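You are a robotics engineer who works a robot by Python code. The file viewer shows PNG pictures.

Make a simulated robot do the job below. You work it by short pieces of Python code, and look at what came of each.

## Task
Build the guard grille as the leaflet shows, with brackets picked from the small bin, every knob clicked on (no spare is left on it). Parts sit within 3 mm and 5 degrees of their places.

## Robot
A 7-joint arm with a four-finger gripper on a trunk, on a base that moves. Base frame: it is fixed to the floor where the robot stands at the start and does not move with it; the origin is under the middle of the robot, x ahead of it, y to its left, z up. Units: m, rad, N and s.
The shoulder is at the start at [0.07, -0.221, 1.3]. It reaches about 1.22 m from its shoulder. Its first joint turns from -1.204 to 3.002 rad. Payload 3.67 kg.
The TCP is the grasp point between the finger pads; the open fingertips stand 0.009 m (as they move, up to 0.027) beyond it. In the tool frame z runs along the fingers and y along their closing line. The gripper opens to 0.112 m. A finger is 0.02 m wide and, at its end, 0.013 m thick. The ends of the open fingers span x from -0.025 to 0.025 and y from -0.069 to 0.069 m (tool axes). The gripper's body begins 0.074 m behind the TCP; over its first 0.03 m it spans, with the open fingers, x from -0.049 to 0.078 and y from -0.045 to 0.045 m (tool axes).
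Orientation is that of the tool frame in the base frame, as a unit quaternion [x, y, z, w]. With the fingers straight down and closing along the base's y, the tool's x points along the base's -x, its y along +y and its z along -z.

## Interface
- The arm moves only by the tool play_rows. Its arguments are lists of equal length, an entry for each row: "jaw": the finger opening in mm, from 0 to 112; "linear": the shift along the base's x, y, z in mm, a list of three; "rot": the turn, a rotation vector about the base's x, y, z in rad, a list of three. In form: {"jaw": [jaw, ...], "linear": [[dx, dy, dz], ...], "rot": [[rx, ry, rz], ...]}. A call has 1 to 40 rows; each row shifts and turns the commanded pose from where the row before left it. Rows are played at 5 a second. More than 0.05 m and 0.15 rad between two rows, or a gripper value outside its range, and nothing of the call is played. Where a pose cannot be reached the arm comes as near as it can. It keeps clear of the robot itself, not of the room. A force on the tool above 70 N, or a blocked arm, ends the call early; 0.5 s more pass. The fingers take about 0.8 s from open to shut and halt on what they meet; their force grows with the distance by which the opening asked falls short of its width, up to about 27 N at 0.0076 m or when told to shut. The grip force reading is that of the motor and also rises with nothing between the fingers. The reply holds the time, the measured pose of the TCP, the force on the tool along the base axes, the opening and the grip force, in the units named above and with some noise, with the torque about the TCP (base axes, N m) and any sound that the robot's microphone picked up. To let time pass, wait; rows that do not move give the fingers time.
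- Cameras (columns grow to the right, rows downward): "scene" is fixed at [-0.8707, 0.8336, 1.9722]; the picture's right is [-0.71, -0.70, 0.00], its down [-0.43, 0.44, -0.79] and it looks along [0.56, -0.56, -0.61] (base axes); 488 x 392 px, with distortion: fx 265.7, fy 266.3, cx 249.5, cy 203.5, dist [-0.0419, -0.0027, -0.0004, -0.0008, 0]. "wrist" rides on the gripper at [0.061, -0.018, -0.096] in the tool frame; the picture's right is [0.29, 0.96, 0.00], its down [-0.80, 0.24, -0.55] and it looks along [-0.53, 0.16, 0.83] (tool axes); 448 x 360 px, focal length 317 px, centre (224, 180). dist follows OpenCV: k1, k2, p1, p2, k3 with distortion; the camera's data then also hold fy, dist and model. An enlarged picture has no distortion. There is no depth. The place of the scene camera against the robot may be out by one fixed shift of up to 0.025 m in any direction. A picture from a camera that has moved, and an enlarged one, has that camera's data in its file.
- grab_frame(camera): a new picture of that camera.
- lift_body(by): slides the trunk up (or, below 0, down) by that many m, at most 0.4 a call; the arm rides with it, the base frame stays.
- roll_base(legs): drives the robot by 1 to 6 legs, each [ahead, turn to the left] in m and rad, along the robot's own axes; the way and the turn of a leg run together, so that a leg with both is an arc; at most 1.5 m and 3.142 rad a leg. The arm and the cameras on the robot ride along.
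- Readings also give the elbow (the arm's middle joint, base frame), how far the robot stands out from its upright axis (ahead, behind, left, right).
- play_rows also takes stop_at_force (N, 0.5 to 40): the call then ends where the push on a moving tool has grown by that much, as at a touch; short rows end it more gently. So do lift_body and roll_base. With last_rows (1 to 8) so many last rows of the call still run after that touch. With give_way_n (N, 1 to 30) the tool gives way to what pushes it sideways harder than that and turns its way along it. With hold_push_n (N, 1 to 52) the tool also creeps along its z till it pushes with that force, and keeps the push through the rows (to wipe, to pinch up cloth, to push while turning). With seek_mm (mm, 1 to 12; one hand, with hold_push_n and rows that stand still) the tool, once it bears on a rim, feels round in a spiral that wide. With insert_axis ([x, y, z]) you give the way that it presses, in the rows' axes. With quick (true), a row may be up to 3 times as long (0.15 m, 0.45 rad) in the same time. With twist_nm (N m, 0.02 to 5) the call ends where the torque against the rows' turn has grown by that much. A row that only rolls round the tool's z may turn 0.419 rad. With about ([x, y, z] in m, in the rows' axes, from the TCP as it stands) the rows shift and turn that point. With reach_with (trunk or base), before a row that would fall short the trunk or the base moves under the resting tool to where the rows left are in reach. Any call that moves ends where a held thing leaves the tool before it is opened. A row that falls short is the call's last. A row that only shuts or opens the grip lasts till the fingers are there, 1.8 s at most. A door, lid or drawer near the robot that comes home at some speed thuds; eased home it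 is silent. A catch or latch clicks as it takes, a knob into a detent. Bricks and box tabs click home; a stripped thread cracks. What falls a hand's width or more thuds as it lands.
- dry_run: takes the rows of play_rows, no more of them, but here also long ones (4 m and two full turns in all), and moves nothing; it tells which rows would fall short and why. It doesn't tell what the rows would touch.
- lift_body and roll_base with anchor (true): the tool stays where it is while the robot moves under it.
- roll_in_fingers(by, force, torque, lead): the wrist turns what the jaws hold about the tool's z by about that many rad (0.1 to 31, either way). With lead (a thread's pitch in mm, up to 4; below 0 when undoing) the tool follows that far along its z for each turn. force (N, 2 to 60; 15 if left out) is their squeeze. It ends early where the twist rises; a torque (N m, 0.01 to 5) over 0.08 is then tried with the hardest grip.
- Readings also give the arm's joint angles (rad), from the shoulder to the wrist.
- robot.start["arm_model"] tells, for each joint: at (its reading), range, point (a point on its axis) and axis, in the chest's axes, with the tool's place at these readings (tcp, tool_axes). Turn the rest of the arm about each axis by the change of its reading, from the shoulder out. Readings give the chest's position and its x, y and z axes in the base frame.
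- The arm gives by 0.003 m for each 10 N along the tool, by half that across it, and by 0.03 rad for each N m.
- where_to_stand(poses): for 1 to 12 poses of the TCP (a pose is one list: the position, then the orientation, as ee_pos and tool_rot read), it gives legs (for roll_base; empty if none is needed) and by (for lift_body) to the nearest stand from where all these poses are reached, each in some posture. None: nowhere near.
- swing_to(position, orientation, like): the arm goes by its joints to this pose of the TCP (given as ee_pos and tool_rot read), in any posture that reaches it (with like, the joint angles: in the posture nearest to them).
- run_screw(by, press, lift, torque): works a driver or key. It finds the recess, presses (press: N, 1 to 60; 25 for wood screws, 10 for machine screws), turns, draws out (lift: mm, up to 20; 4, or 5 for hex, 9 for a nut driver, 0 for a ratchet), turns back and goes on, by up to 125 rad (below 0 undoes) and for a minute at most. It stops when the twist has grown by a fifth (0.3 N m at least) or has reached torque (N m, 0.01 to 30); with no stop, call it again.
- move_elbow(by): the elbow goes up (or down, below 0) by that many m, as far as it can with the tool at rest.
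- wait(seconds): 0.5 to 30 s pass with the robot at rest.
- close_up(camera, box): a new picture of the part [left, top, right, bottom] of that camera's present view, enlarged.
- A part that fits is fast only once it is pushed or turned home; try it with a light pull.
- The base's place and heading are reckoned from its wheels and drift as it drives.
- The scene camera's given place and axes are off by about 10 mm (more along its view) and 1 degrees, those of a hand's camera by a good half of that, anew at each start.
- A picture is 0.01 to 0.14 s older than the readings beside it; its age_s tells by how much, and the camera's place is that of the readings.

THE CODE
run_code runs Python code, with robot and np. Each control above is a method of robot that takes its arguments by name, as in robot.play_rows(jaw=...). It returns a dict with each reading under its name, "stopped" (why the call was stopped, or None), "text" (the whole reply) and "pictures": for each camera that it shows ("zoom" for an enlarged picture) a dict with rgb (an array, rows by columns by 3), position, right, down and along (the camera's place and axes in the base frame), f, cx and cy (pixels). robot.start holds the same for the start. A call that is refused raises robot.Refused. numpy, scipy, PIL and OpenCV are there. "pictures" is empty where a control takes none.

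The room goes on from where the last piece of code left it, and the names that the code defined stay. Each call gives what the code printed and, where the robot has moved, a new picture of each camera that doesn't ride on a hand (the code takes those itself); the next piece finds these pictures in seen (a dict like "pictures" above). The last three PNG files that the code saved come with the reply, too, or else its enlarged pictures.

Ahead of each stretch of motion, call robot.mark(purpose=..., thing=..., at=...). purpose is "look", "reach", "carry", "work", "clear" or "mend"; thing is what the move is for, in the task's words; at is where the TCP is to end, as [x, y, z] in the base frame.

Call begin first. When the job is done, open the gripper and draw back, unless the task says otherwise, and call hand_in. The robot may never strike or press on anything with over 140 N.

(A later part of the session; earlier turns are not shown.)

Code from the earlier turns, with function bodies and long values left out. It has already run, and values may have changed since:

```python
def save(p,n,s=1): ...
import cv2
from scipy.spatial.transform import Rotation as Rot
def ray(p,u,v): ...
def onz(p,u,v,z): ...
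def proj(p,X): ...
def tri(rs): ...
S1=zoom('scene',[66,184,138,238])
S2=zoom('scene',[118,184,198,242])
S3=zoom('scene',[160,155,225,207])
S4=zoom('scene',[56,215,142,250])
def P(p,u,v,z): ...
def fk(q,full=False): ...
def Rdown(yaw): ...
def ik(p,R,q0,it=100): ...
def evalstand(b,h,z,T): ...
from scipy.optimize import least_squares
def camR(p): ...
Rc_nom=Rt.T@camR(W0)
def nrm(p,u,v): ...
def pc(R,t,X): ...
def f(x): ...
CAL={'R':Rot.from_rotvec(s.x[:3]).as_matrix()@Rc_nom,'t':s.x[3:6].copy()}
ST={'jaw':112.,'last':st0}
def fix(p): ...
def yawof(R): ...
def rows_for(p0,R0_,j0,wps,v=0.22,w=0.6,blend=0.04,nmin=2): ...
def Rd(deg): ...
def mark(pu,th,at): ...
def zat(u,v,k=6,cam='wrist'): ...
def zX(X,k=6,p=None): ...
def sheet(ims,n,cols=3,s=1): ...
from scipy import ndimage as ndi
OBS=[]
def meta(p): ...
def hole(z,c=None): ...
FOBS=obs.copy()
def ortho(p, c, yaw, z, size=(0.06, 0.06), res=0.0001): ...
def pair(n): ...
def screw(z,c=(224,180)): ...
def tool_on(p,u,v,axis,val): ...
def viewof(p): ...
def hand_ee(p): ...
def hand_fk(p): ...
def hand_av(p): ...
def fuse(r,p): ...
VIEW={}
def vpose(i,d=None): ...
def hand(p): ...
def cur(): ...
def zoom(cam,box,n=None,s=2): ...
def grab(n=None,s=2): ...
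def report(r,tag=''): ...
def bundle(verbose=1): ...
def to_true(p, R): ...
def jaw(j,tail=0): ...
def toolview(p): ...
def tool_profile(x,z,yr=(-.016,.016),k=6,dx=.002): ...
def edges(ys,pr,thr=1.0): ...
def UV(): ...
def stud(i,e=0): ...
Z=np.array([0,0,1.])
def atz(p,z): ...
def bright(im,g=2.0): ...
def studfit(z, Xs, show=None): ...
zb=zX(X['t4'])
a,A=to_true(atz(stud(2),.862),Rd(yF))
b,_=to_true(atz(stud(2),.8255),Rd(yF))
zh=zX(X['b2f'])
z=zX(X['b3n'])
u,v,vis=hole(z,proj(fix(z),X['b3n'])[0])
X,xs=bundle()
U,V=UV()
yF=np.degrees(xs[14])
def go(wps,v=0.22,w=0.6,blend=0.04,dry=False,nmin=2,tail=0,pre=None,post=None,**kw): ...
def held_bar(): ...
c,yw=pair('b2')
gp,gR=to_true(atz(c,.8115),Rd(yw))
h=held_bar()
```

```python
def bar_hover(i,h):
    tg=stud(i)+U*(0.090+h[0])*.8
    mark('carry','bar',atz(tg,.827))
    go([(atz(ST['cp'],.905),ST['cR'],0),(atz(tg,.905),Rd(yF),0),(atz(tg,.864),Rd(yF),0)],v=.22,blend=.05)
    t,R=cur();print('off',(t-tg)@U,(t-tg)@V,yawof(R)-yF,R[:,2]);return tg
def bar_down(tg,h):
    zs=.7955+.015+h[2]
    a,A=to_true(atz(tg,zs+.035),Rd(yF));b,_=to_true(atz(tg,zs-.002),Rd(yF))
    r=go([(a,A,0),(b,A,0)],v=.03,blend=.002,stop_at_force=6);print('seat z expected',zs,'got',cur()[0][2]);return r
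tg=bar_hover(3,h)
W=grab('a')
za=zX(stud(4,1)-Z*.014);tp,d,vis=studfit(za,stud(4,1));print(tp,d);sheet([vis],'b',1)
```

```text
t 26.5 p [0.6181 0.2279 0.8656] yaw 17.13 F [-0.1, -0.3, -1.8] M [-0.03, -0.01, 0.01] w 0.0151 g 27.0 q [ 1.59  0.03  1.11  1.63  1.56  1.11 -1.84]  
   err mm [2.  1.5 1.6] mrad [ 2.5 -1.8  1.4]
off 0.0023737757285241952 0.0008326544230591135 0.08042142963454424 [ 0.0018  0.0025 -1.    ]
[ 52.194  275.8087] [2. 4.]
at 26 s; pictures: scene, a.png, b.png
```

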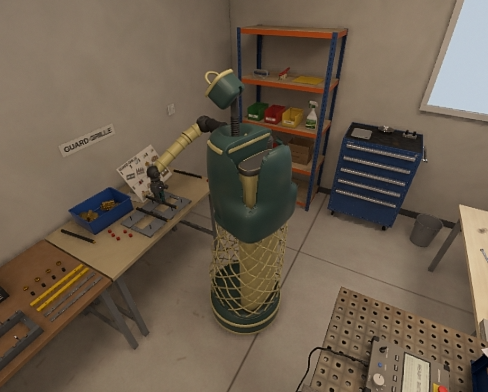

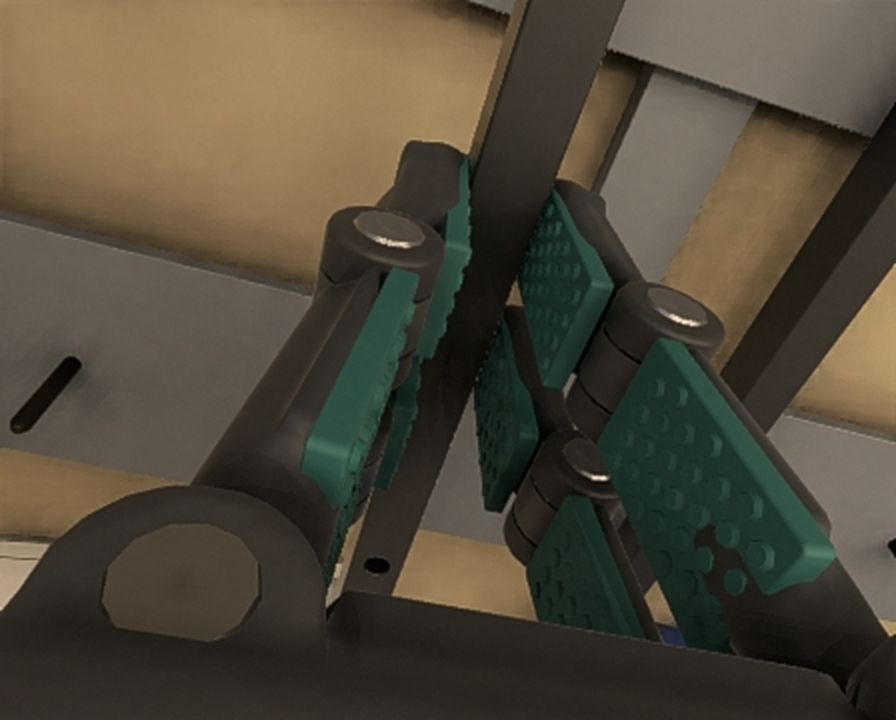

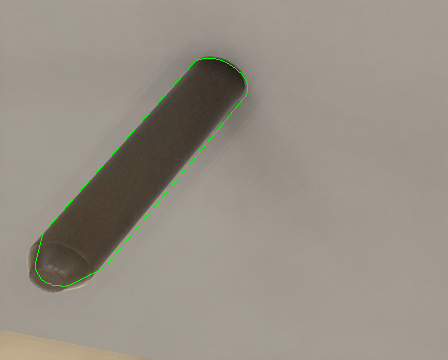

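```python
OBS.append(('s4f',meta(za),*tp));X,xs=bundle(0);U,V=UV();yF=np.degrees(xs[14])
r=bar_down(tg,h);W=grab('a')
```

```text
t 27.8 p [0.6136 0.2249 0.8618] yaw 17.08 F [-0.3, 0.1, -0.5] M [0.0, -0.02, 0.01] w 0.0151 g 27.4 q [ 1.59  0.03  1.11  1.64  1.55  1.11 -1.83] STOP stopped in row 4: the force on the tool changed by as much as was asked; the commanded pose now lies on the row's line, as far along as the tool got ["stopped in row 4: the force on the tool changed by as much as was asked; the commanded pose now lies on the row's line, as far along as the tool got"]
   err mm [-0.6 -0.1 38.5] mrad [ 5.8 -5.8  1.8]
seat z expected 0.826888177567476 got 0.8618479681523306
at 28 s; pictures: scene, a.png
```

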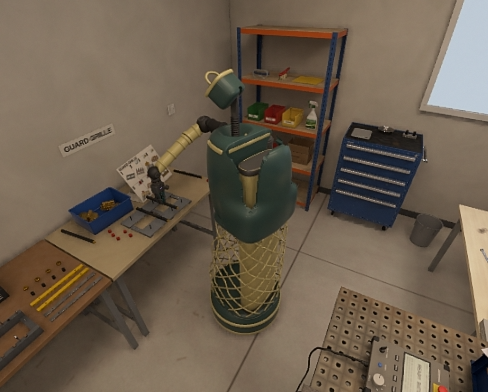

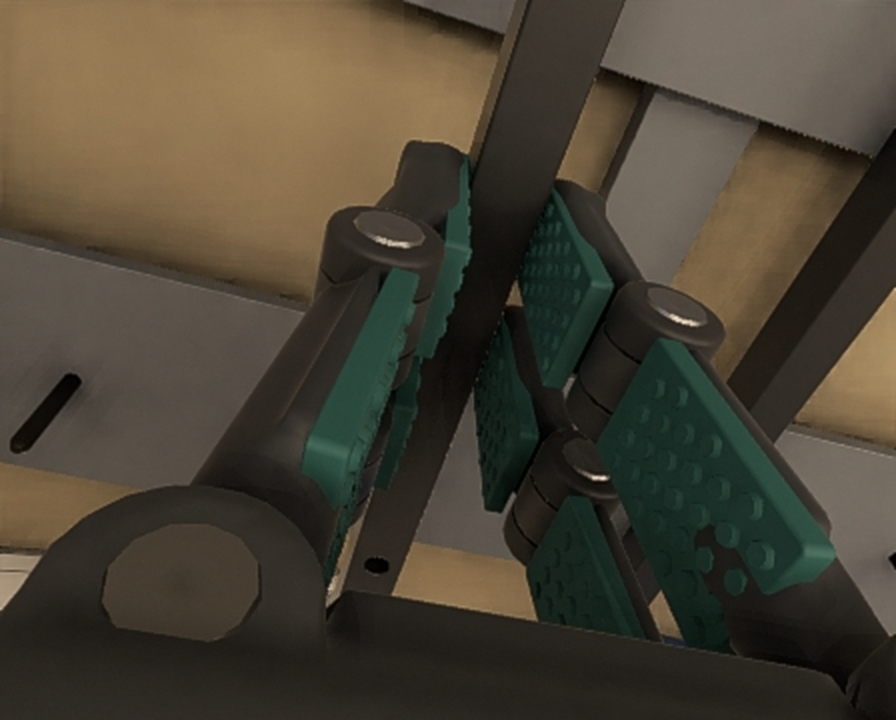

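```python
za=zX(stud(4,1)-Z*.014);tp,d,vis=studfit(za,stud(4,1));print(tp,d);sheet([vis],'b',1)
OBS.append(('s4f',meta(za),*tp));X,xs=bundle(1);U,V=UV();yF=np.degrees(xs[14])
t,R=cur();print('off',(t-tg)@U,(t-tg)@V,yawof(R)-yF,R[:,2],t,ST['cp'],tg)
z=zat(188,283);u,v,vis=hole(z);print(tool_on(z,u,v,2,h[2]))
zoom('scene',[145,190,185,225],'a')
```

```text
[ 51.5238 269.3539] [-1. -7.]
x [-0.0045 -0.0076  0.0076  0.0585 -0.0227 -0.0986  0.0246  0.005   0.7954  0.8273  0.7915  0.1799  0.5999  0.2763  0.2975  0.1049]
sd [0.0012 0.0013 0.0009 0.0002 0.0002 0.0002 0.0001 0.0001 0.0005 0.0003 0.0008 0.0003 0.0003 0.0003 0.0012 0.0002]
rms 0.2671733859787183 big []
last view d [ 0.2  0.2  0.2 -0.1 -0.2  0.3]
off -0.002511748936212337 -0.0005070133729201865 0.051604928356582036 [ 0.0043  0.0032 -1.    ] [0.6138 0.2251 0.8621] [0.6142 0.2251 0.8618] [0.6161 0.2264 0.8273]
[-0.0889 -0.0001  0.0164]
at 28 s; pictures: b.png, a.png
```

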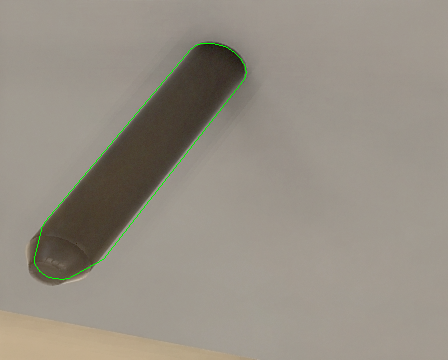

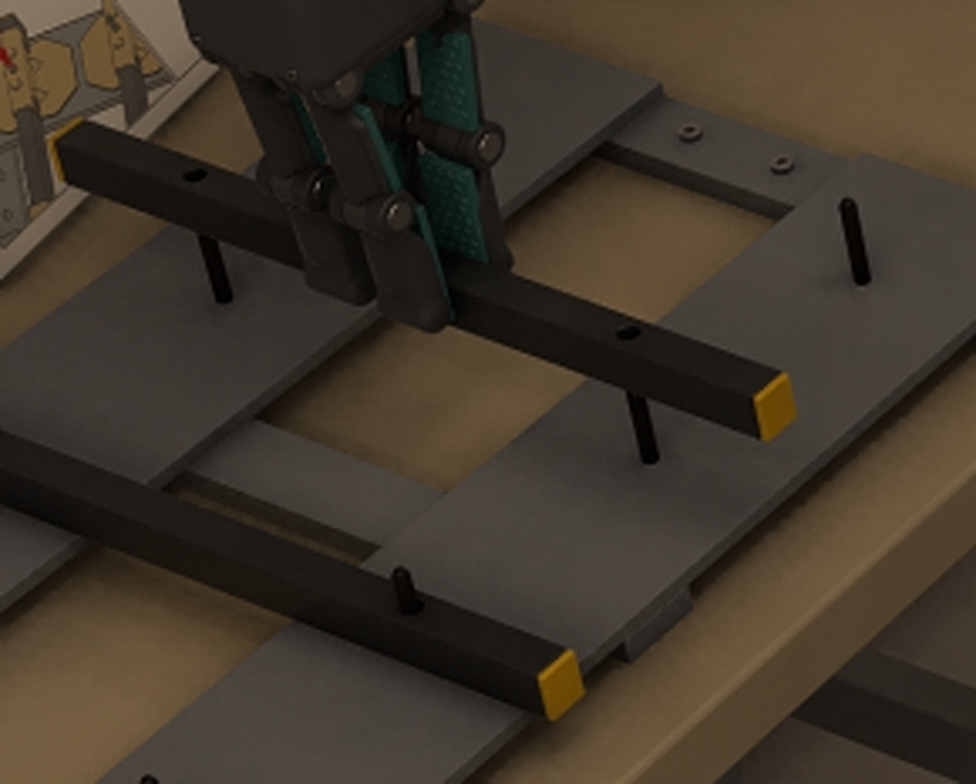

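```python
zs=.7955+.015+h[2]
a=atz(tg+U*.0002,.863);b=atz(a,zs-.002)
r=go([(a,Rd(yF),0),(b,Rd(yF),0)],v=.02,blend=.001,stop_at_force=6);print(zs);W=grab('a')
```

```text
t 30.7 p [0.6169 0.2267 0.8276] yaw 17.13 F [-0.5, -0.3, -0.6] M [0.01, -0.02, 0.03] w 0.0151 g 27.0 q [ 1.55  0.02  1.08  1.6   1.53  1.08 -1.84] STOP stopped in row 12: the force on the tool changed by as much as was asked; the commanded pose now lies on the row's line, as far along as the tool got ["stopped in row 12: the force on the tool changed by as much as was asked; the commanded pose now lies on the row's line, as far along as the tool got"]
   err mm [0.6 0.3 2.7] mrad [ 2.3 -2.   1.5]
0.826888177567476
at 31 s; pictures: scene, a.png
```

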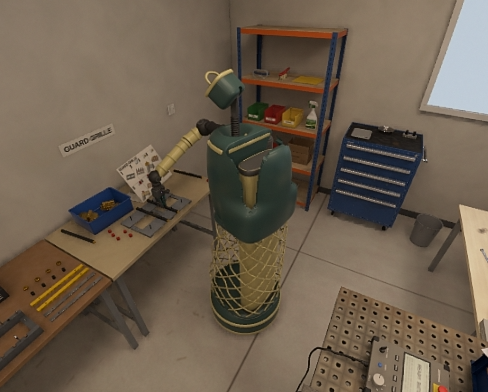

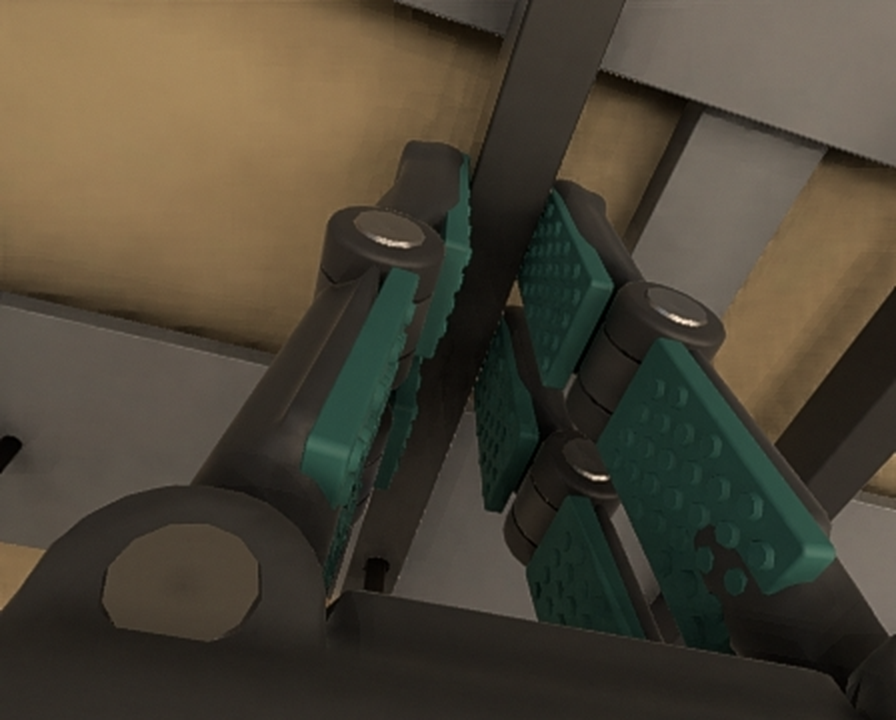

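```python
mark('clear','bar',atz(ST['cp'],.89))
jaw(40)
c,yw=pair('b3');print(c,yw)
mark('reach','bar',atz(c,.811))
go([(atz(ST['cp'],.90),ST['cR'],44),(atz(c,.90),Rd(yw),44),(atz(c,.838),Rd(yw),44)],v=.24,blend=.06)
W=grab('a')
zh=zX(X['b3f']);u,v,vis=hole(zh,proj(fix(zh),X['b3f'])[0]);print(onz(fix(zh),u,v,xs[8]),X['b3f'])
```

```text
t 31.5 p [0.6165 0.2264 0.8277] yaw 17.15 F [-0.3, 0.3, -0.5] M [-0.01, 0.02, -0.01] w 0.04 g 0.0 q [ 1.55  0.02  1.08  1.6   1.53  1.08 -1.84]  ['mean force: [-0.06, -0.05, -0.37]']
[ 0.8726 -0.1726  0.7954] 21.315363237021305
 t 35.3 p [ 0.8711 -0.1699  0.8392] yaw 21.44 F [-0.1, -0.6, 0.1] M [-0.04, 0.0, -0.02] w 0.0438 g 0.0 q [ 1.57  0.5   1.07  1.31  1.7   1.08 -2.74]  
   err mm [-1.5  2.6  1.2] mrad [-1.2  0.7  2.2]
[ 0.9566 -0.1386  0.7954] [ 0.9564 -0.1399  0.7955]
at 35 s; pictures: scene, a.png
```

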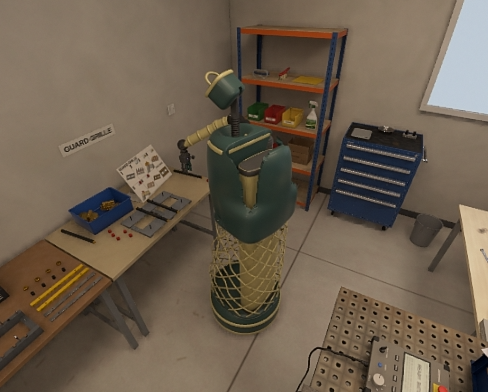

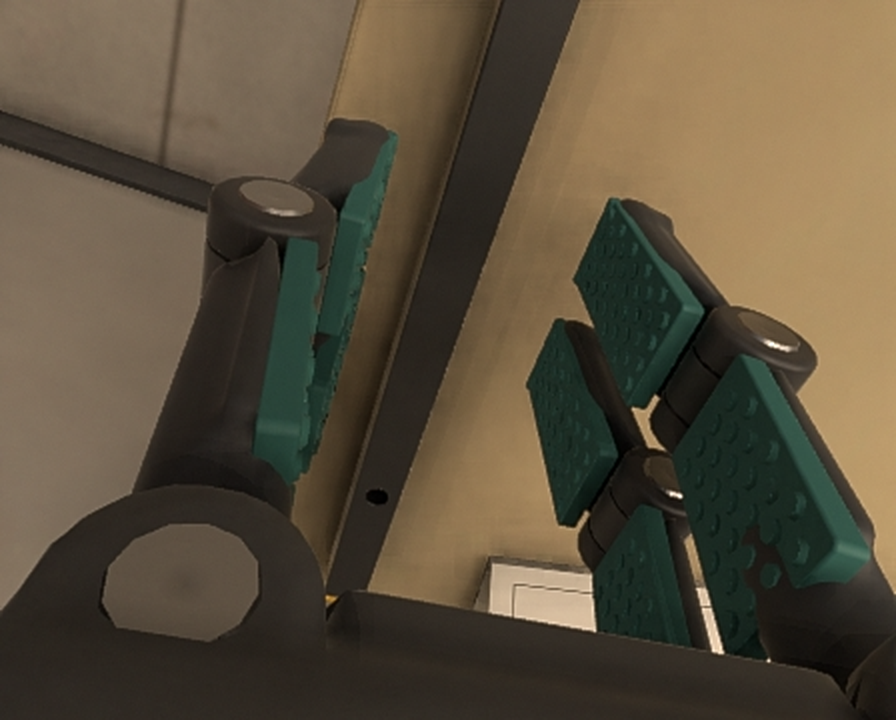

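```python
OBS.append(('b3f',meta(zh),u,v));X,xs=bundle(0);U,V=UV();yF=np.degrees(xs[14])
c,yw=pair('b3')
go([(atz(c,.8115),Rd(yw),36)],v=.08);jaw(0)
h=held_bar()
def bar_hover(i,h):
    tg=stud(i)+U*(0.090+h[0])*.8
    mark('carry','bar',atz(tg,.827))
    go([(atz(ST['cp'],.905),ST['cR'],0),(atz(tg,.905),Rd(yF),0),(atz(tg,.868),Rd(yF),0)],v=.22,blend=.05,tail=2)
    t,R=cur();print('off',(t-tg)@U,(t-tg)@V,yawof(R)-yF,R[:,2]);return tg
tg=bar_hover(4,h);W=grab('a')
```

```text
t 36.6 p [ 0.8713 -0.1715  0.8129] yaw 21.66 F [-0.9, -1.0, -0.2] M [0.01, 0.0, -0.03] w 0.037 g 0.1 q [ 1.53  0.49  1.06  1.28  1.7   1.06 -2.75]  
   err mm [-1.   0.6  1.4] mrad [0.2 0.1 4.8]
 t 37.4 p [ 0.8719 -0.1716  0.8123] yaw 21.64 F [-1.4, -1.7, 0.0] M [0.12, -0.26, -0.06] w 0.015 g 26.4 q [ 1.53  0.49  1.06  1.28  1.7   1.06 -2.75]  ['mean force: [0.04, -0.14, 0.1]']
held: top 0.016475235799088495 hole [-0.0898 -0.0002  0.0165]
0.046 [(-7.5, -5.4), (7.25, 8.3)]
-0.07 [(-7.6, -7.8), (7.05, 8.7)]
 t 40.6 p [0.6463 0.1258 0.8671] yaw 17.19 F [0.1, 0.1, -3.2] M [-0.01, 0.01, 0.0] w 0.015 g 26.6 q [ 1.62  0.2   1.08  1.73  1.55  1.08 -1.93]  ['mean force: [0.09, -0.13, -2.43]']
   err mm [ 0.2 -0.1 -0.9] mrad [1.7 0.9 2.1]
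off 0.0002026112008406536 -0.00016560985654635578 0.12013239787281549 [-0.0009  0.0017 -1.    ]
at 41 s; pictures: scene, a.png
```

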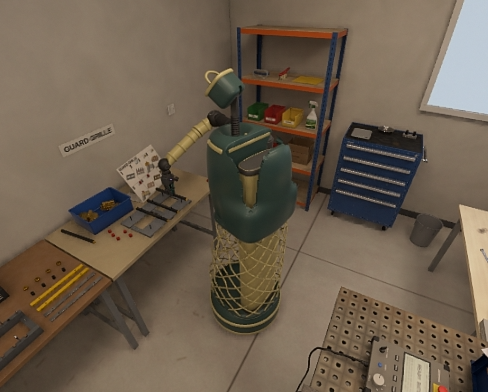

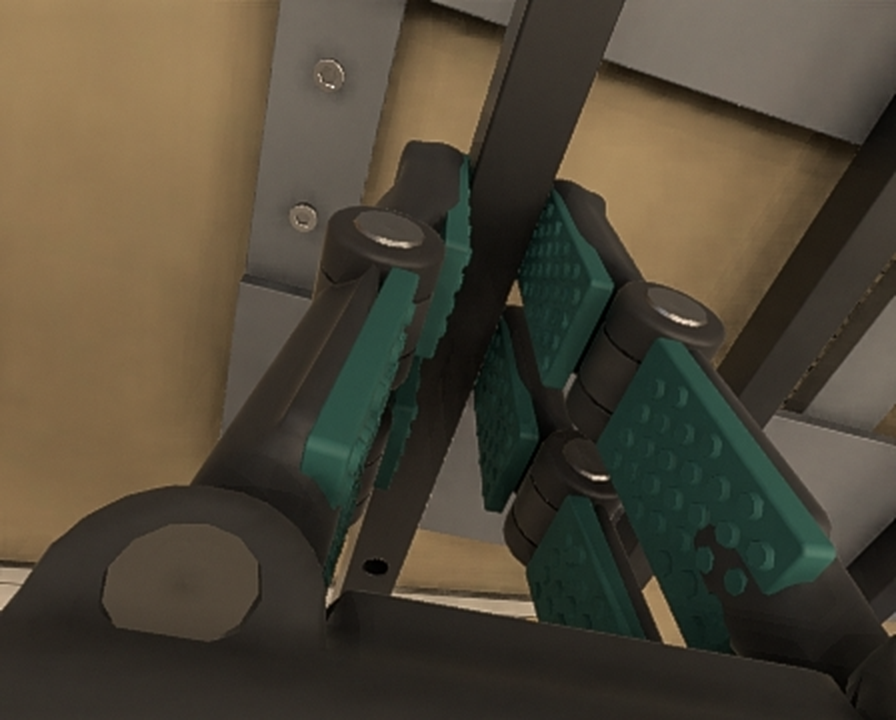

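```python
zA=zX(X['t1']);zB=zX(X['t2']);ims=[]
for z,n in((zA,'t1'),(zB,'t2')):
    im=z['rgb'].copy();u,v=proj(fix(z),X[n])[0];cv2.drawMarker(im,(int(u),int(v)),(0,255,0),0,14);ims.append(im);print(u,v)
sheet(ims,'b',2,1.5)
zs=.7955+.015+h[2]
r=go([(atz(tg,zs-.002),Rd(yF),0)],v=.03,stop_at_force=6);print(zs);W=grab('a')
```

```text
223.8787344032056 179.85732054719313
223.92180965681973 180.22886430893874
 t 43.4 p [0.6465 0.1273 0.828 ] yaw 17.09 F [-3.5, -1.3, -1.2] M [-0.04, 0.02, -0.03] w 0.015 g 27.1 q [ 1.58  0.18  1.05  1.69  1.51  1.05 -1.93] STOP stopped in row 10: the force on the tool changed by as much as was asked; the commanded pose now lies on the row's line, as far along as the tool got ["stopped in row 10: the force on the tool changed by as much as was asked; the commanded pose now lies on the row's line, as far along as the tool got"]
   err mm [0.5 1.4 3.1] mrad [-0.9  1.8  0.4]
0.8269752357990885
at 43 s; pictures: scene, b.png, a.png
```

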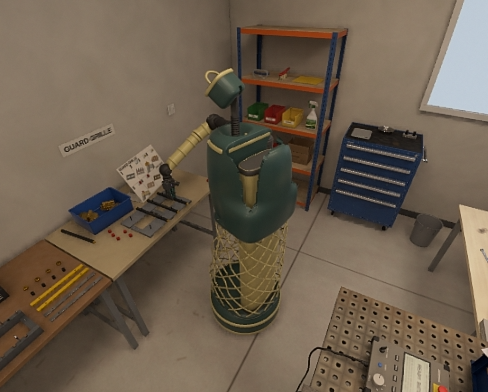

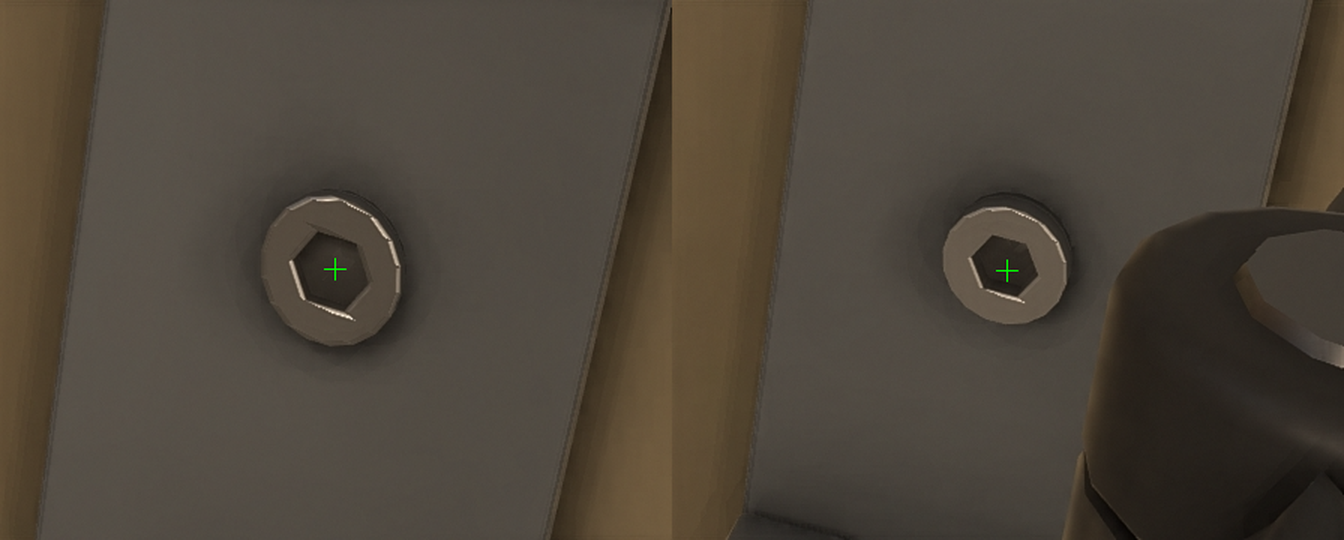

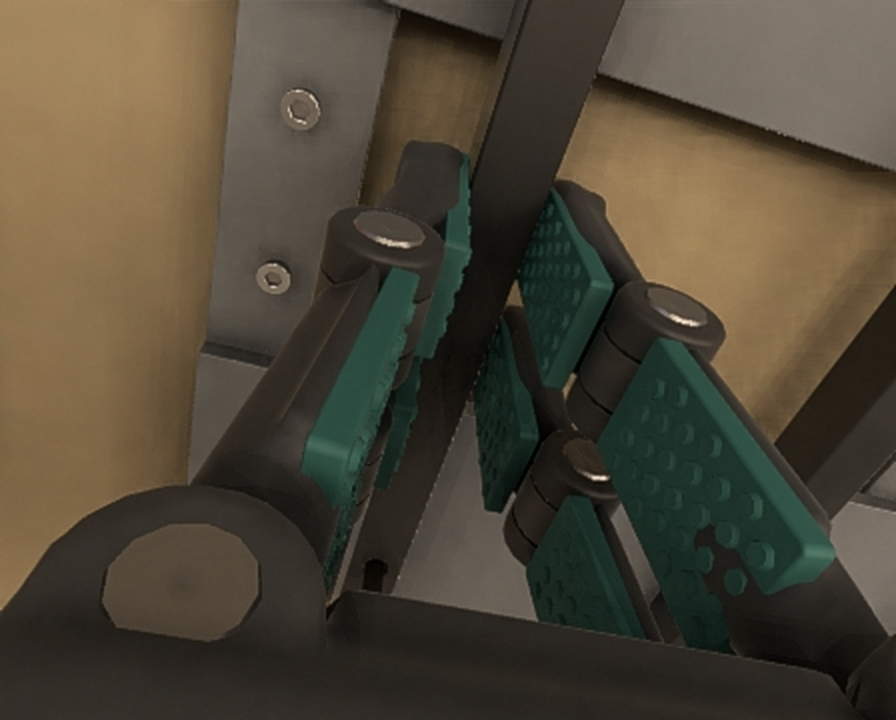

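```python
OBS.append(('t1',meta(zA),331/1.5,271/1.5));OBS.append(('t2',meta(zB),(1005-672)/1.5,265.5/1.5));X,xs=bundle(1);U,V=UV();yF=np.degrees(xs[14])
mark('clear','bar',atz(ST['cp'],.89))
jaw(40)
mark('reach','bar',[.75,.76,.811])
go([(atz(ST['cp'],.92),ST['cR'],50),([.56,.50,1.0],Rd(20),112)],v=.24,blend=.06)
WA=grab('a')
T2={'a':([.56,.5,1.0],20)}
for b,hh in[((0,0),50),((0,0),106),((-.055,.19),106),((-.055,.19),52)]: evalstand(b,np.radians(hh),1.3,T2)
zoom('scene',[118,170,198,242],'b')
```

```text
x [-0.0049 -0.0077  0.0071  0.0585 -0.0228 -0.0986  0.0246  0.005   0.7958  0.8273  0.7915  0.1798  0.5998  0.2763  0.2978  0.1049]
sd [0.0011 0.0012 0.0008 0.0002 0.0002 0.0002 0.0001 0.0001 0.0004 0.0003 0.0006 0.0002 0.0003 0.0003 0.0012 0.0002]
rms 0.28865503555811006 big []
last view d [-0.1  0.1  0.1  0.  -0.  -0. ]
 t 44.0 p [0.6471 0.1267 0.8288] yaw 17.12 F [-0.5, -0.3, -0.4] M [0.04, -0.02, -0.03] w 0.0401 g 0.1 q [ 1.58  0.18  1.05  1.68  1.51  1.05 -1.93]  ['mean force: [-1.54, -0.62, -0.55]']
 t 47.4 p [0.5613 0.5    0.9994] yaw 19.92 F [0.2, -0.2, 0.9] M [0.0, 0.0, -0.02] w 0.1107 g 0.0 q [ 1.44 -0.41  1.52  1.16  1.46  1.52 -1.91]  
   err mm [ 1.3 -0.  -0.6] mrad [ 1.3 -5.1 -1.4]
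       a [ 1.83  0.6   1.06  1.78  1.72  1.18 -1.52] 0.0 [0.7  0.07 1.4 ]
       a [ 1.49  2.07  1.44  2.18  1.49  1.39 -1.52] 0.0 [0.71 0.05 1.31]
       a [ 1.17  2.47  1.45  2.32  1.55  1.09 -1.8 ] 0.0 [0.58 0.07 1.45]
       a [ 1.96  1.03  0.93  2.1   1.59  1.21 -1.59] 0.0 [0.67 0.06 1.39]
at 47 s; pictures: scene, a.png, b.png
```

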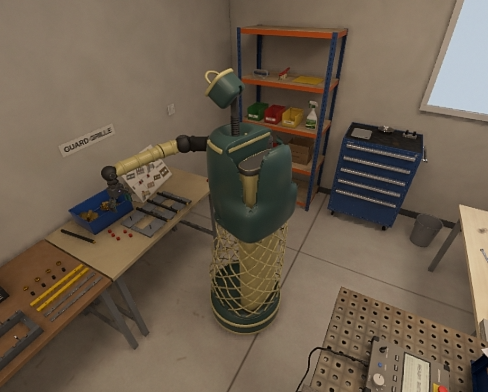

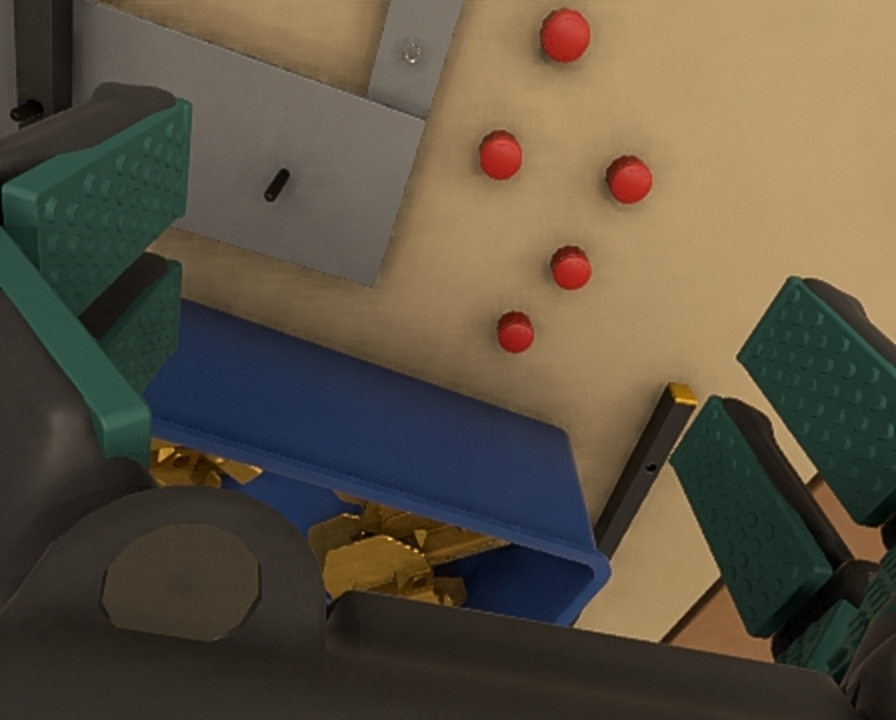

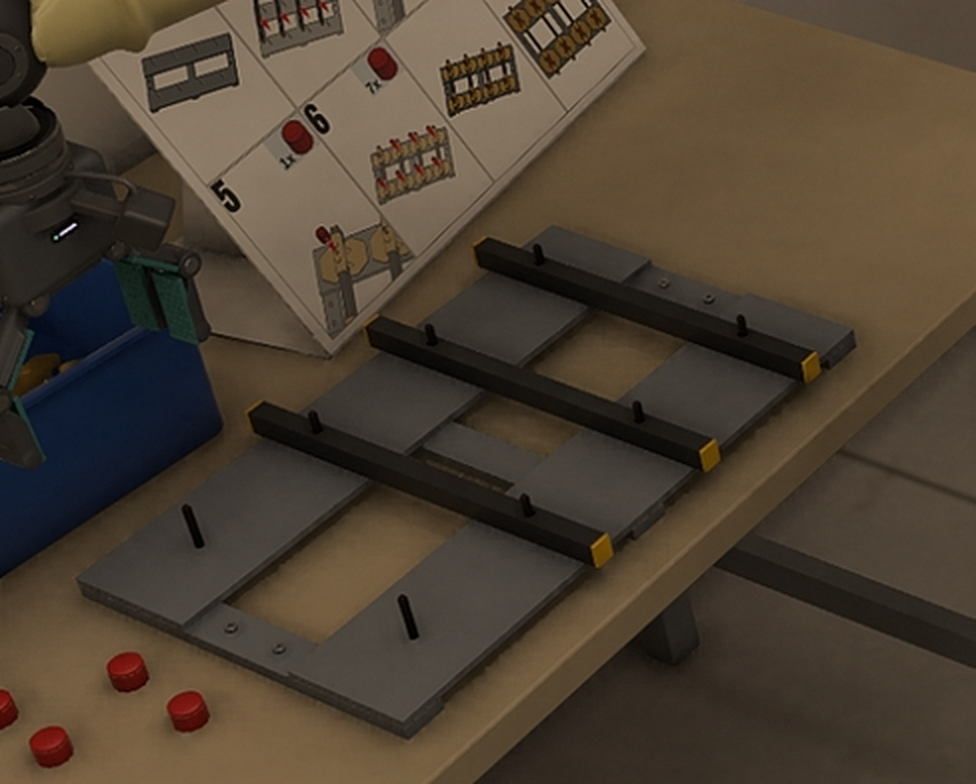

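```python
za=zX(stud(1,1)-Z*.014);tp,d,vis=studfit(za,stud(1,1));print(tp,d);OBS.append(('s1f',meta(za),*tp))
zh=zat(651/2,467/2);u,v,vis2=hole(zh);OBS.append(('b4n',meta(zh),u,v))
X,xs=bundle(1);U,V=UV();yF=np.degrees(xs[14]);print(X['b4n'])
KA=[zat(u/2,v/2) for u,v in[(565,36),(500,155),(629,180),(571,268),(515,332)]]
BA=zat(200,260,2)
sheet([vis,vis2]+[k['rgb'] for k in KA[:4]],'b',3)
XA=dict(X);xsA=xs.copy()
SA=zoom('scene',[118,184,198,242])
mark('reach','bar',[.75,.76,.811])
r=robot.roll_base(legs=[[0,float(np.radians(116))],[.2,float(np.radians(-20))],[0,float(np.radians(-44))]],anchor=True);report(r);print(r['text'])
WB=grab('a')
```

```text
[206.6336 218.4733] [4. 6.]
x [-0.0047 -0.0074  0.0074  0.0585 -0.0227 -0.0986  0.0246  0.005   0.7957  0.8272  0.7915  0.1799  0.5999  0.2765  0.2972  0.1051]
sd [0.0011 0.0011 0.0008 0.0002 0.0002 0.0002 0.0001 0.0001 0.0004 0.0003 0.0006 0.0002 0.0003 0.0003 0.001  0.0001]
rms 0.28535760746381866 big []
last view d [-0.2 -0.3 -0.1 -0.3  0.2 -0.2]
[0.6713 0.7394 0.7957]
 t 74.7 p [0.5433 0.5168 1.    ] yaw 21.69 F [-0.5, -0.4, 0.5] M [0.01, -0.01, 0.0] w 0.1107 g 0.1 q [ 1.41  1.16  1.57  2.1   1.44  1.48 -1.6 ]  
time: 74.7
ee_pos: [0.5429, 0.517, 1.0001]
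tool_rot: [-0.188, 0.982, -0.001, 0.001]
wrist_force: [-0.5, -0.4, 0.5]
torque: [0.01, -0.01, 0.0]
gripper_width: 0.1107
grip_force: 0.1
joint angles: [1.414, 1.159, 1.573, 2.101, 1.44, 1.482, -1.599]
elbow: [0.6711, 0.0576, 1.2668]
trunk travel left (down, up): [-0.755, 0.085]
robot x, y, heading: [-0.068, 0.1829, 0.972]
stands out: [0.678, 0.28, 0.3, 0.766]
chest position: [-0.0646, 0.1849, 1.3081]
chest axes: [[0.5638, 0.8259, -0.0002], [-0.8259, 0.5638, 0.0005], [0.0006, -0.0001, 1.0]]
at 75 s; pictures: scene, b.png, a.png
```

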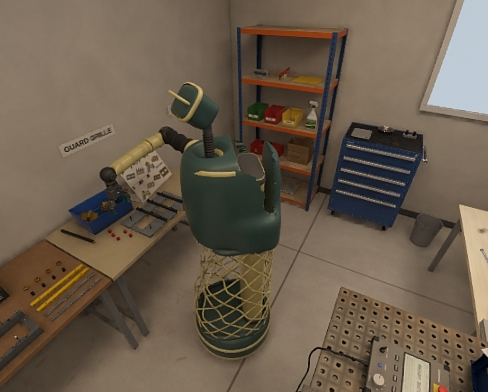

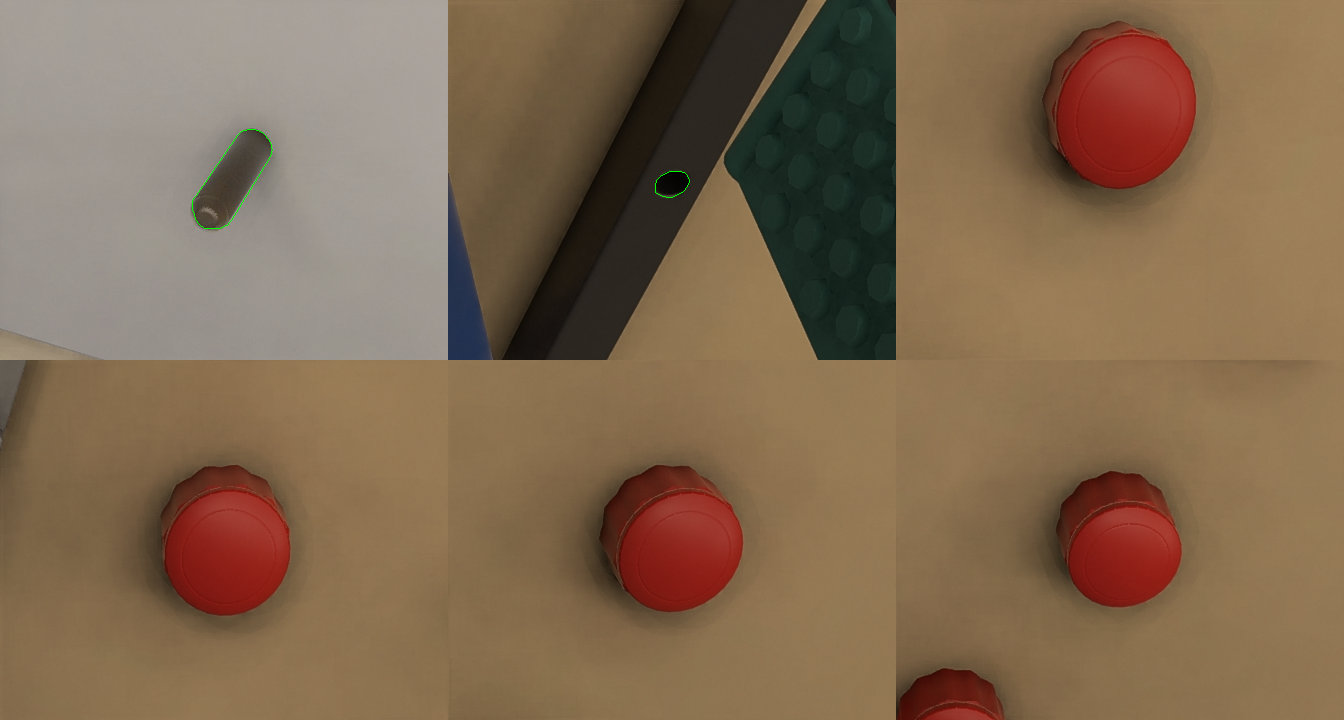

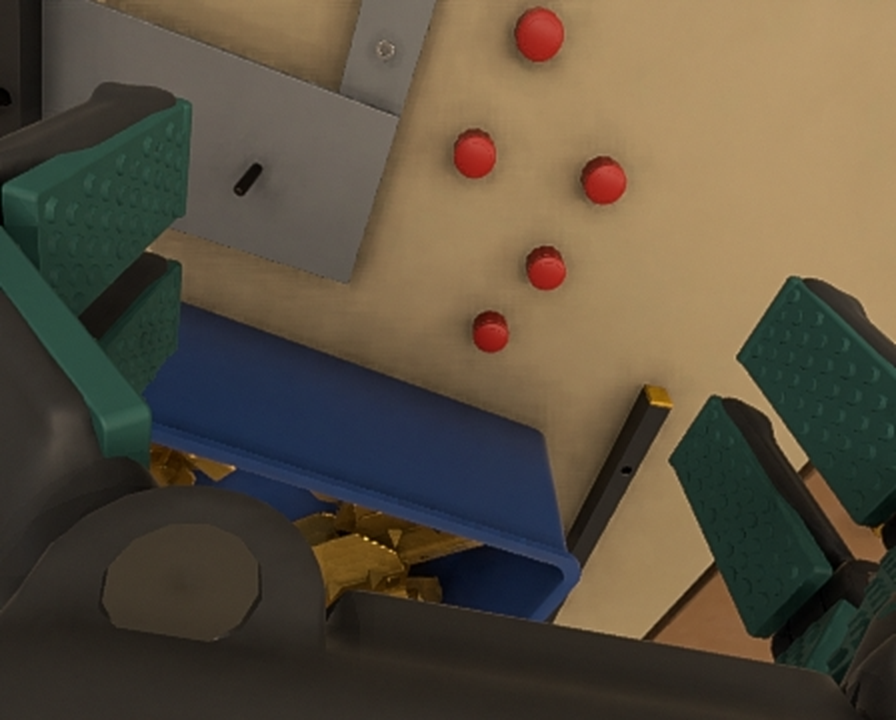

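```python
def redmask(im):
    g=cv2.GaussianBlur(im.astype(np.float32),(0,0),.8);return (g[...,0]>1.75*g[...,1])&(g[...,0]>1.75*g[...,2])&(g[...,0]>25)
AN=np.linspace(0,2*np.pi,72,endpoint=False);RING=np.c_[np.cos(AN),np.sin(AN),0*AN];DIR=RING[:,:2]
KN={'r':.0112,'h':.015,'rt':.0105}
def knob_sup(z,c=(224,180)):
    lab,n=ndi.label(ndi.binary_fill_holes(redmask(z['rgb'])));best=min([(np.hypot(*(np.array(ndi.center_of_mass(lab==i))[::-1]-c)),i) for i in range(1,n+1) if (lab==i).sum()>150])
    yy,xx=np.nonzero(lab==best[1]);return (np.c_[xx+.5,yy+.5]@DIR.T).max(0)+.4
def knob_pts(x,y,zb,r,h,rt): return np.vstack([RING*r+[x,y,zb],RING*r+[x,y,zb+h-.002],RING*rt+[x,y,zb+h]])
def knobfit(z,zb=.7805,c=(224,180)):
    p=fix(z);sp=knob_sup(z,c);x0=onz(p,*c,zb+.008)[:2]
    s=least_squares(lambda x:(proj(p,knob_pts(x[0],x[1],zb,KN['r'],KN['h'],KN['rt']))@DIR.T).max(0)-sp,x0,x_scale=1e-3,loss='soft_l1');return np.r_[s.x,zb],s.fun.std()
sps=[knob_sup(k) for k in KA];x0=np.r_[.011,.015,.0105,np.array([knobfit(k)[0][:2] for k in KA]).ravel()]
s=least_squares(lambda x:np.concatenate([(proj(fix(k),knob_pts(x[3+2*i],x[4+2*i],.7805,*x[:3]))@DIR.T).max(0)-sps[i] for i,k in enumerate(KA)]),x0,x_scale=1e-3)
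print(s.x[:3],s.fun.std());KN.update(r=s.x[0],h=s.x[1],rt=s.x[2])
KB=[zat(u/2,v/2) for u,v in[(539,35),(475,154),(603,180),(546,268),(491,331)]]
PA=[knobfit(k)[0] for k in KA];PB=[knobfit(k)[0] for k in KB]
zh=zat(626/2,470/2);u,v,vis2=hole(zh);PA.append(X['b4n']);PB.append(onz(fix(zh),u,v,xs[8]));ob4=('b4n',meta(zh),u,v)
PA=np.array(PA);PB=np.array(PB);print(PB-PA)
def rigid2(A,B):
    a,b=A[:,:2]-A[:,:2].mean(0),B[:,:2]-B[:,:2].mean(0);th=np.arctan2(np.sum(a[:,0]*b[:,1]-a[:,1]*b[:,0]),np.sum(a*b));R=Rot.from_euler('z',th).as_matrix();t=B.mean(0)-R@A.mean(0);t[2]=0;return R,t,th
Rr,tr,th=rigid2(PA,PB);print(np.degrees(th),tr,(PA@Rr.T+tr-PB)*1000)
```

```text
[0.0102 0.0143 0.0099] 0.6379337009812744
[[-0.0123  0.006   0.    ]
 [-0.0122  0.0068  0.    ]
 [-0.0131  0.0066  0.    ]
 [-0.013   0.0073  0.    ]
 [-0.0129  0.0079  0.    ]
 [-0.0145  0.0085  0.    ]]
0.7053964031769036 [-0.0056 -0.0001  0.    ] [[ 0.2341  0.2193 -0.    ]
 [ 0.0043  0.2018 -0.    ]
 [ 0.1614 -0.0178 -0.    ]
 [-0.0424 -0.0323 -0.    ]
 [-0.1635 -0.0322 -0.    ]
 [-0.1938 -0.3388 -0.    ]]
at 75 s; pictures: 205_zoom.png, 206_zoom.png, 207_zoom.png
```

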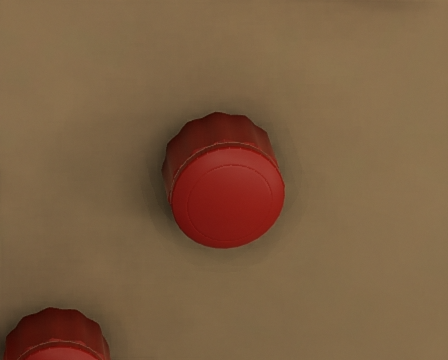

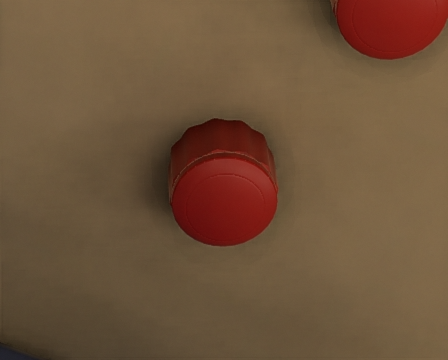

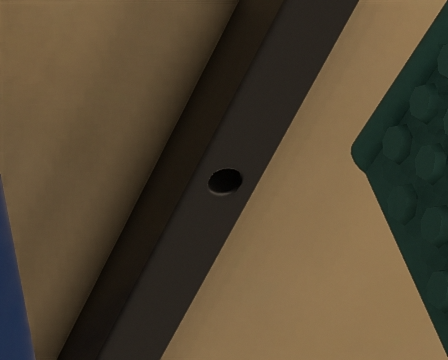

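```python
VOLD=ST['vid']-1
for i in range(VOLD+1):
    t,R=VIEW[i]['raw'];VIEW[i]['raw']=(Rr@t+tr,Rr@R)
OBS.append(ob4)
for i in range(5):
    for k in(KA[i],KB[i]):
        P_,_=knobfit(k);OBS.append(('k%d'%i,meta(k),*proj(fix(k),P_+Z*.0143)[0]))
xs[12:14]=(Rr@np.r_[xs[12:14],0]+tr)[:2];xs[14]+=th;U,V=UV()
za=zX(stud(1,1)-Z*.014);tp,d,vis=studfit(za,stud(1,1));print(tp,d);OBS.append(('s1f',meta(za),*tp))
def bundle(verbose=1):
    names=sorted(set(o[0] for o in OBS));ni={n:i for i,n in enumerate(names)};vids=sorted(set(o[1]['vid'] for o in OBS));vi={v:i for i,v in enumerate(vids)}
    nr=np.array([nrm(o[1],o[2],o[3]) for o in OBS]);oi=np.array([ni[o[0]] for o in OBS]);ov=np.array([vi[o[1]['vid']] for o in OBS])
    T0=np.array([VIEW[v]['raw'][0] for v in vids]);RR0=np.array([VIEW[v]['raw'][1] for v in vids]);old=np.array(vids)<=VOLD
    grp=lambda n:{'b':0,'s':1,'t':2,'k':0}.get(n[0]);z0=list(xs[8:11]);X0=[];piv=np.array([.6,.5,0])
    for n in names:
        o=[o for o in OBS if o[0]==n][0];X0+=list(onz(fix(o[1]),o[2],o[3],z0[grp(n)]))
    nv=len(vids)
    def f(x):
        Rc=Rot.from_rotvec(x[:3]).as_matrix()@Rc_nom;tc=x[3:6];D=x[19:19+6*nv].reshape(-1,6);Xa=x[19+6*nv:].reshape(-1,3)
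        Rh=Rot.from_rotvec(D[:,3:]).as_matrix()@RR0;th=T0+D[:,:3]
        Q=Rot.from_euler('z',x[18]).as_matrix();Rh[old]=Q@Rh[old];th[old]=(th[old]-piv)@Q.T+piv+[x[16],x[17],0]
        Y=np.einsum('ni,nij->nj',Xa[oi]-(th+Rh@tc)[ov],(Rh@Rc)[ov])
        res=list(((Y[:,:2]/Y[:,2:]-nr)/np.hypot(.0005,.00012/Y[:,2:])).ravel())
        fp=np.array([[xx,y,.009] for y in(-.056,.056) for xx in(x[6],x[7],-x[7],-x[6])])
        res+=list(((pc(Rc,tc,fp)-FOBS)/0.0018).ravel())
        res+=list((D/np.array([.0004]*3+[.001]*3)).ravel())
        U=np.array([np.cos(x[14]),np.sin(x[14])]);V=np.array([-U[1],U[0]])
        for n in names:
            P_=Xa[ni[n]]
            res.append((P_[2]-x[8+grp(n)]+(.001 if n[0]=='k' else 0))/(.0005 if n[0]=='k' else .0002))
            if n[0]=='b' and n[-1]=='n' and n[:-1]+'f' in ni: res.append((np.linalg.norm(P_-Xa[ni[n[:-1]+'f']])-x[11])/.0002)
            if n[0]=='s': res+=list((P_[:2]-x[12:14]-U*x[11]*(.5 if n[2]=='f' else -.5)-V*x[15]*(2.5-int(n[1])))/.0001)
            if n[0]=='t': res+=list((P_[:2]-x[12:14]-U*.02*(1 if n[1] in'24' else -1)-V*.2*(1 if n[1] in '34' else -1))/.0003)
        res+=[(x[11]-.18)/.0002,(x[15]-.105)/.0001]+list(x[16:19]/.01)
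        return np.array(res)
    x0=np.r_[Rot.from_matrix(CAL['R']@Rc_nom.T).as_rotvec(),CAL['t'],xs[6:16],0,0,0,np.array([VIEW[v]['d'] for v in vids]).ravel(),X0]
    s=least_squares(f,x0,method='lm',x_scale=1e-3)
    sd=np.sqrt(np.diag(np.linalg.pinv(s.jac.T@s.jac)))
    CAL['R']=Rot.from_rotvec(s.x[:3]).as_matrix()@Rc_nom;CAL['t']=s.x[3:6].copy()
    for v,d in zip(vids,s.x[19:19+6*nv].reshape(-1,6)): VIEW[v]['d']=d.copy()
    Q=Rot.from_euler('z',s.x[18]).as_matrix()
    for i in range(VOLD+1):
        t,R=VIEW[i]['raw'];VIEW[i]['raw']=(Q@(t-piv)+piv+[s.x[16],s.x[17],0],Q@R)
    X=dict(zip(names,s.x[19+6*nv:].reshape(-1,3)))
    if verbose:
        print('x',s.x[:19]);print('sd',sd[:19]);rr=s.fun[:2*len(OBS)].reshape(-1,2)
        print('rms',rr.std(),'big',[(o[0],o[1]['vid'],np.round(r,1).tolist()) for o,r in zip(OBS,rr) if np.abs(r).max()>2])
        print('last view d',np.round(VIEW[vids[-1]]['d']*1000,1))
    if verbose>1:
        for n in names: print(n,X[n])
    return X,s.x[:16]
X,xs=bundle(2);U,V=UV();yF=np.degrees(xs[14])
# scene camera
so=[]
for (i,e),t_,b_ in zip([(1,1),(2,1),(3,1),(4,1),(1,-1),(2,-1),(3,-1),(4,-1)],[(153,434),(294,330),(423,234),(544,144),(393,535),(530,423),(655,319),(770,224)],[(167,477),(305,372),(432,274),(551,184),(404,579),(538,466),(661,361),(775,264)]):
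    so+=[(S2,t_,stud(i,e)),(S2,b_,stud(i,e)-Z*.032)]
so+=[(S2,c_,X[n]) for n,c_ in {'t1':(734,203),'t2':(685,186),'t3':(255,592),'t4':(202,569)}.items()]
so+=[(S3,c_,X[n]) for n,c_ in {'b1f':(231,471),'b1n':(468,586),'b2f':(377,358),'b2n':(586,480),'b3f':(285,241),'b3n':(548,306)}.items()]+[(S4,(360,460),X['b4n'])]
so+=[(S4,c_,X[n]) for n,c_ in {'k4':(615,371),'k3':(654,410),'k2':(709,447),'k1':(787,372),'k0':(848,412)}.items()]
Rs0=camR(S2);ps0=np.array(S2['position'])
def sfix(p,x=None):
    x=SC if x is None else x;R=Rot.from_rotvec(x[3:6]).as_matrix()@Rs0;return dict(p,position=ps0+x[:3],right=R[:,0],down=R[:,1],along=R[:,2])
s=least_squares(lambda x:np.r_[np.concatenate([(proj(sfix(p,x),P_)[0]-np.array(c_)/2)/.6 for p,c_,P_ in so]),x[:3]/.02,x[3:]/.02],np.zeros(6),x_scale=1e-3);SC=s.x;print(SC,s.fun[:-6].std()*.6)
b4f=onz(sfix(S4),128/2,382/2,xs[8]);print(b4f,np.linalg.norm(b4f-X['b4n']))
for hh in(.085,.09,.095,.1): print(hh,[onz(sfix(S1),c_[0]/2,c_[1]/2,.7805+hh)[:2] for c_ in [(33,388),(315,555),(880,213),(598,76)]])
print(tri([ray(sfix(S1),315/2,553/2),ray(fix(WB),578/2,566/2)]))
```

```text
[195.1565 211.782 ] [-4.  0.]
x [-0.0046 -0.0074  0.0075  0.0585 -0.0227 -0.0986  0.0246  0.005   0.7957  0.8273  0.7913  0.1799  0.5909  0.2835  0.3096  0.105  -0.0001 -0.0003  0.0003]
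sd [0.001  0.0011 0.0008 0.0002 0.0002 0.0002 0.0001 0.0001 0.0004 0.0003 0.0004 0.0002 0.0007 0.0005 0.002  0.0001 0.0006 0.0005 0.0018]
rms 0.2706006004201313 big []
last view d [ 0.   0.  -0.3 -0.1  0.1 -0. ]
b1f [0.7695 0.0242 0.7957]
b1n [ 0.592  -0.0053  0.7957]
b2f [ 0.8084 -0.0947  0.7956]
b2n [ 0.6289 -0.1068  0.7957]
b3f [ 0.9524 -0.1279  0.7957]
b3n [ 0.7857 -0.1957  0.7956]
b4n [0.6566 0.7475 0.7957]
k0 [0.5029 0.5297 0.7946]
k1 [0.5604 0.5404 0.7947]
k2 [0.5312 0.5992 0.7946]
k3 [0.5841 0.6094 0.7946]
k4 [0.6333 0.612  0.7946]
s1f [0.6286 0.4609 0.8273]
s2f [0.6606 0.3609 0.8273]
s2n [0.4892 0.306  0.8272]
s3f [0.6926 0.2609 0.8272]
s3n [0.5212 0.206  0.8273]
s4f [0.7246 0.1609 0.8273]
s4n [0.5532 0.106  0.8273]
t1 [0.6328 0.0868 0.7913]
t2 [0.6708 0.0989 0.7913]
t3 [0.5109 0.4678 0.7913]
t4 [0.549  0.4801 0.7913]
[-0.0283  0.001   0.0263  0.0056  0.0039  0.0128] 0.6887182772176227
[0.8247 0.8227 0.7957] 0.184142939629525
0.085 [array([0.9399, 0.7529]), array([0.7047, 0.6955]), array([0.7772, 0.376 ]), array([1.0189, 0.4322])]
0.09 [array([0.9318, 0.7532]), array([0.6976, 0.6961]), array([0.7698, 0.378 ]), array([1.0104, 0.4339])]
0.095 [array([0.9237, 0.7536]), array([0.6905, 0.6967]), array([0.7624, 0.3801]), array([1.002 , 0.4357])]
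0.1 [array([0.9156, 0.754 ]), array([0.6834, 0.6973]), array([0.755 , 0.3821]), array([0.9935, 0.4375])]
(array([0.6726, 0.6973, 0.8871]), [0.0017575381779705909, 0.001757538177970712])
at 75 s; pictures: 209_zoom.png
```

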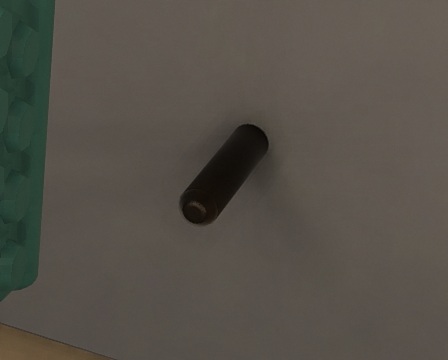

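```python
t,R=cur();ST['cp']=t.copy();ST['cR']=Rd(yawof(R))
dL=(b4f-X['b4n']);dL/=np.linalg.norm(dL);yw=np.degrees(np.arctan2(dL[1],dL[0]));c=X['b4n']+.09*dL;print(c,yw)
go([(atz(c-.075*dL+[0,-.01,0],.955),Rd(yw),112)],tail=1)
WC=grab('a')
```

```text
[0.7387 0.7843 0.7957] 24.092006669991243
 t 77.2 p [0.6708 0.7438 0.9558] yaw 24.12 F [-0.1, 0.0, 0.6] M [0.03, 0.01, -0.03] w 0.1107 g 0.1 q [ 1.42  0.74  1.58  1.38  1.47  1.45 -1.95]  
   err mm [0.5 0.2 0.8] mrad [-4.3 -5.7  0.5]
at 77 s; pictures: scene, a.png
```

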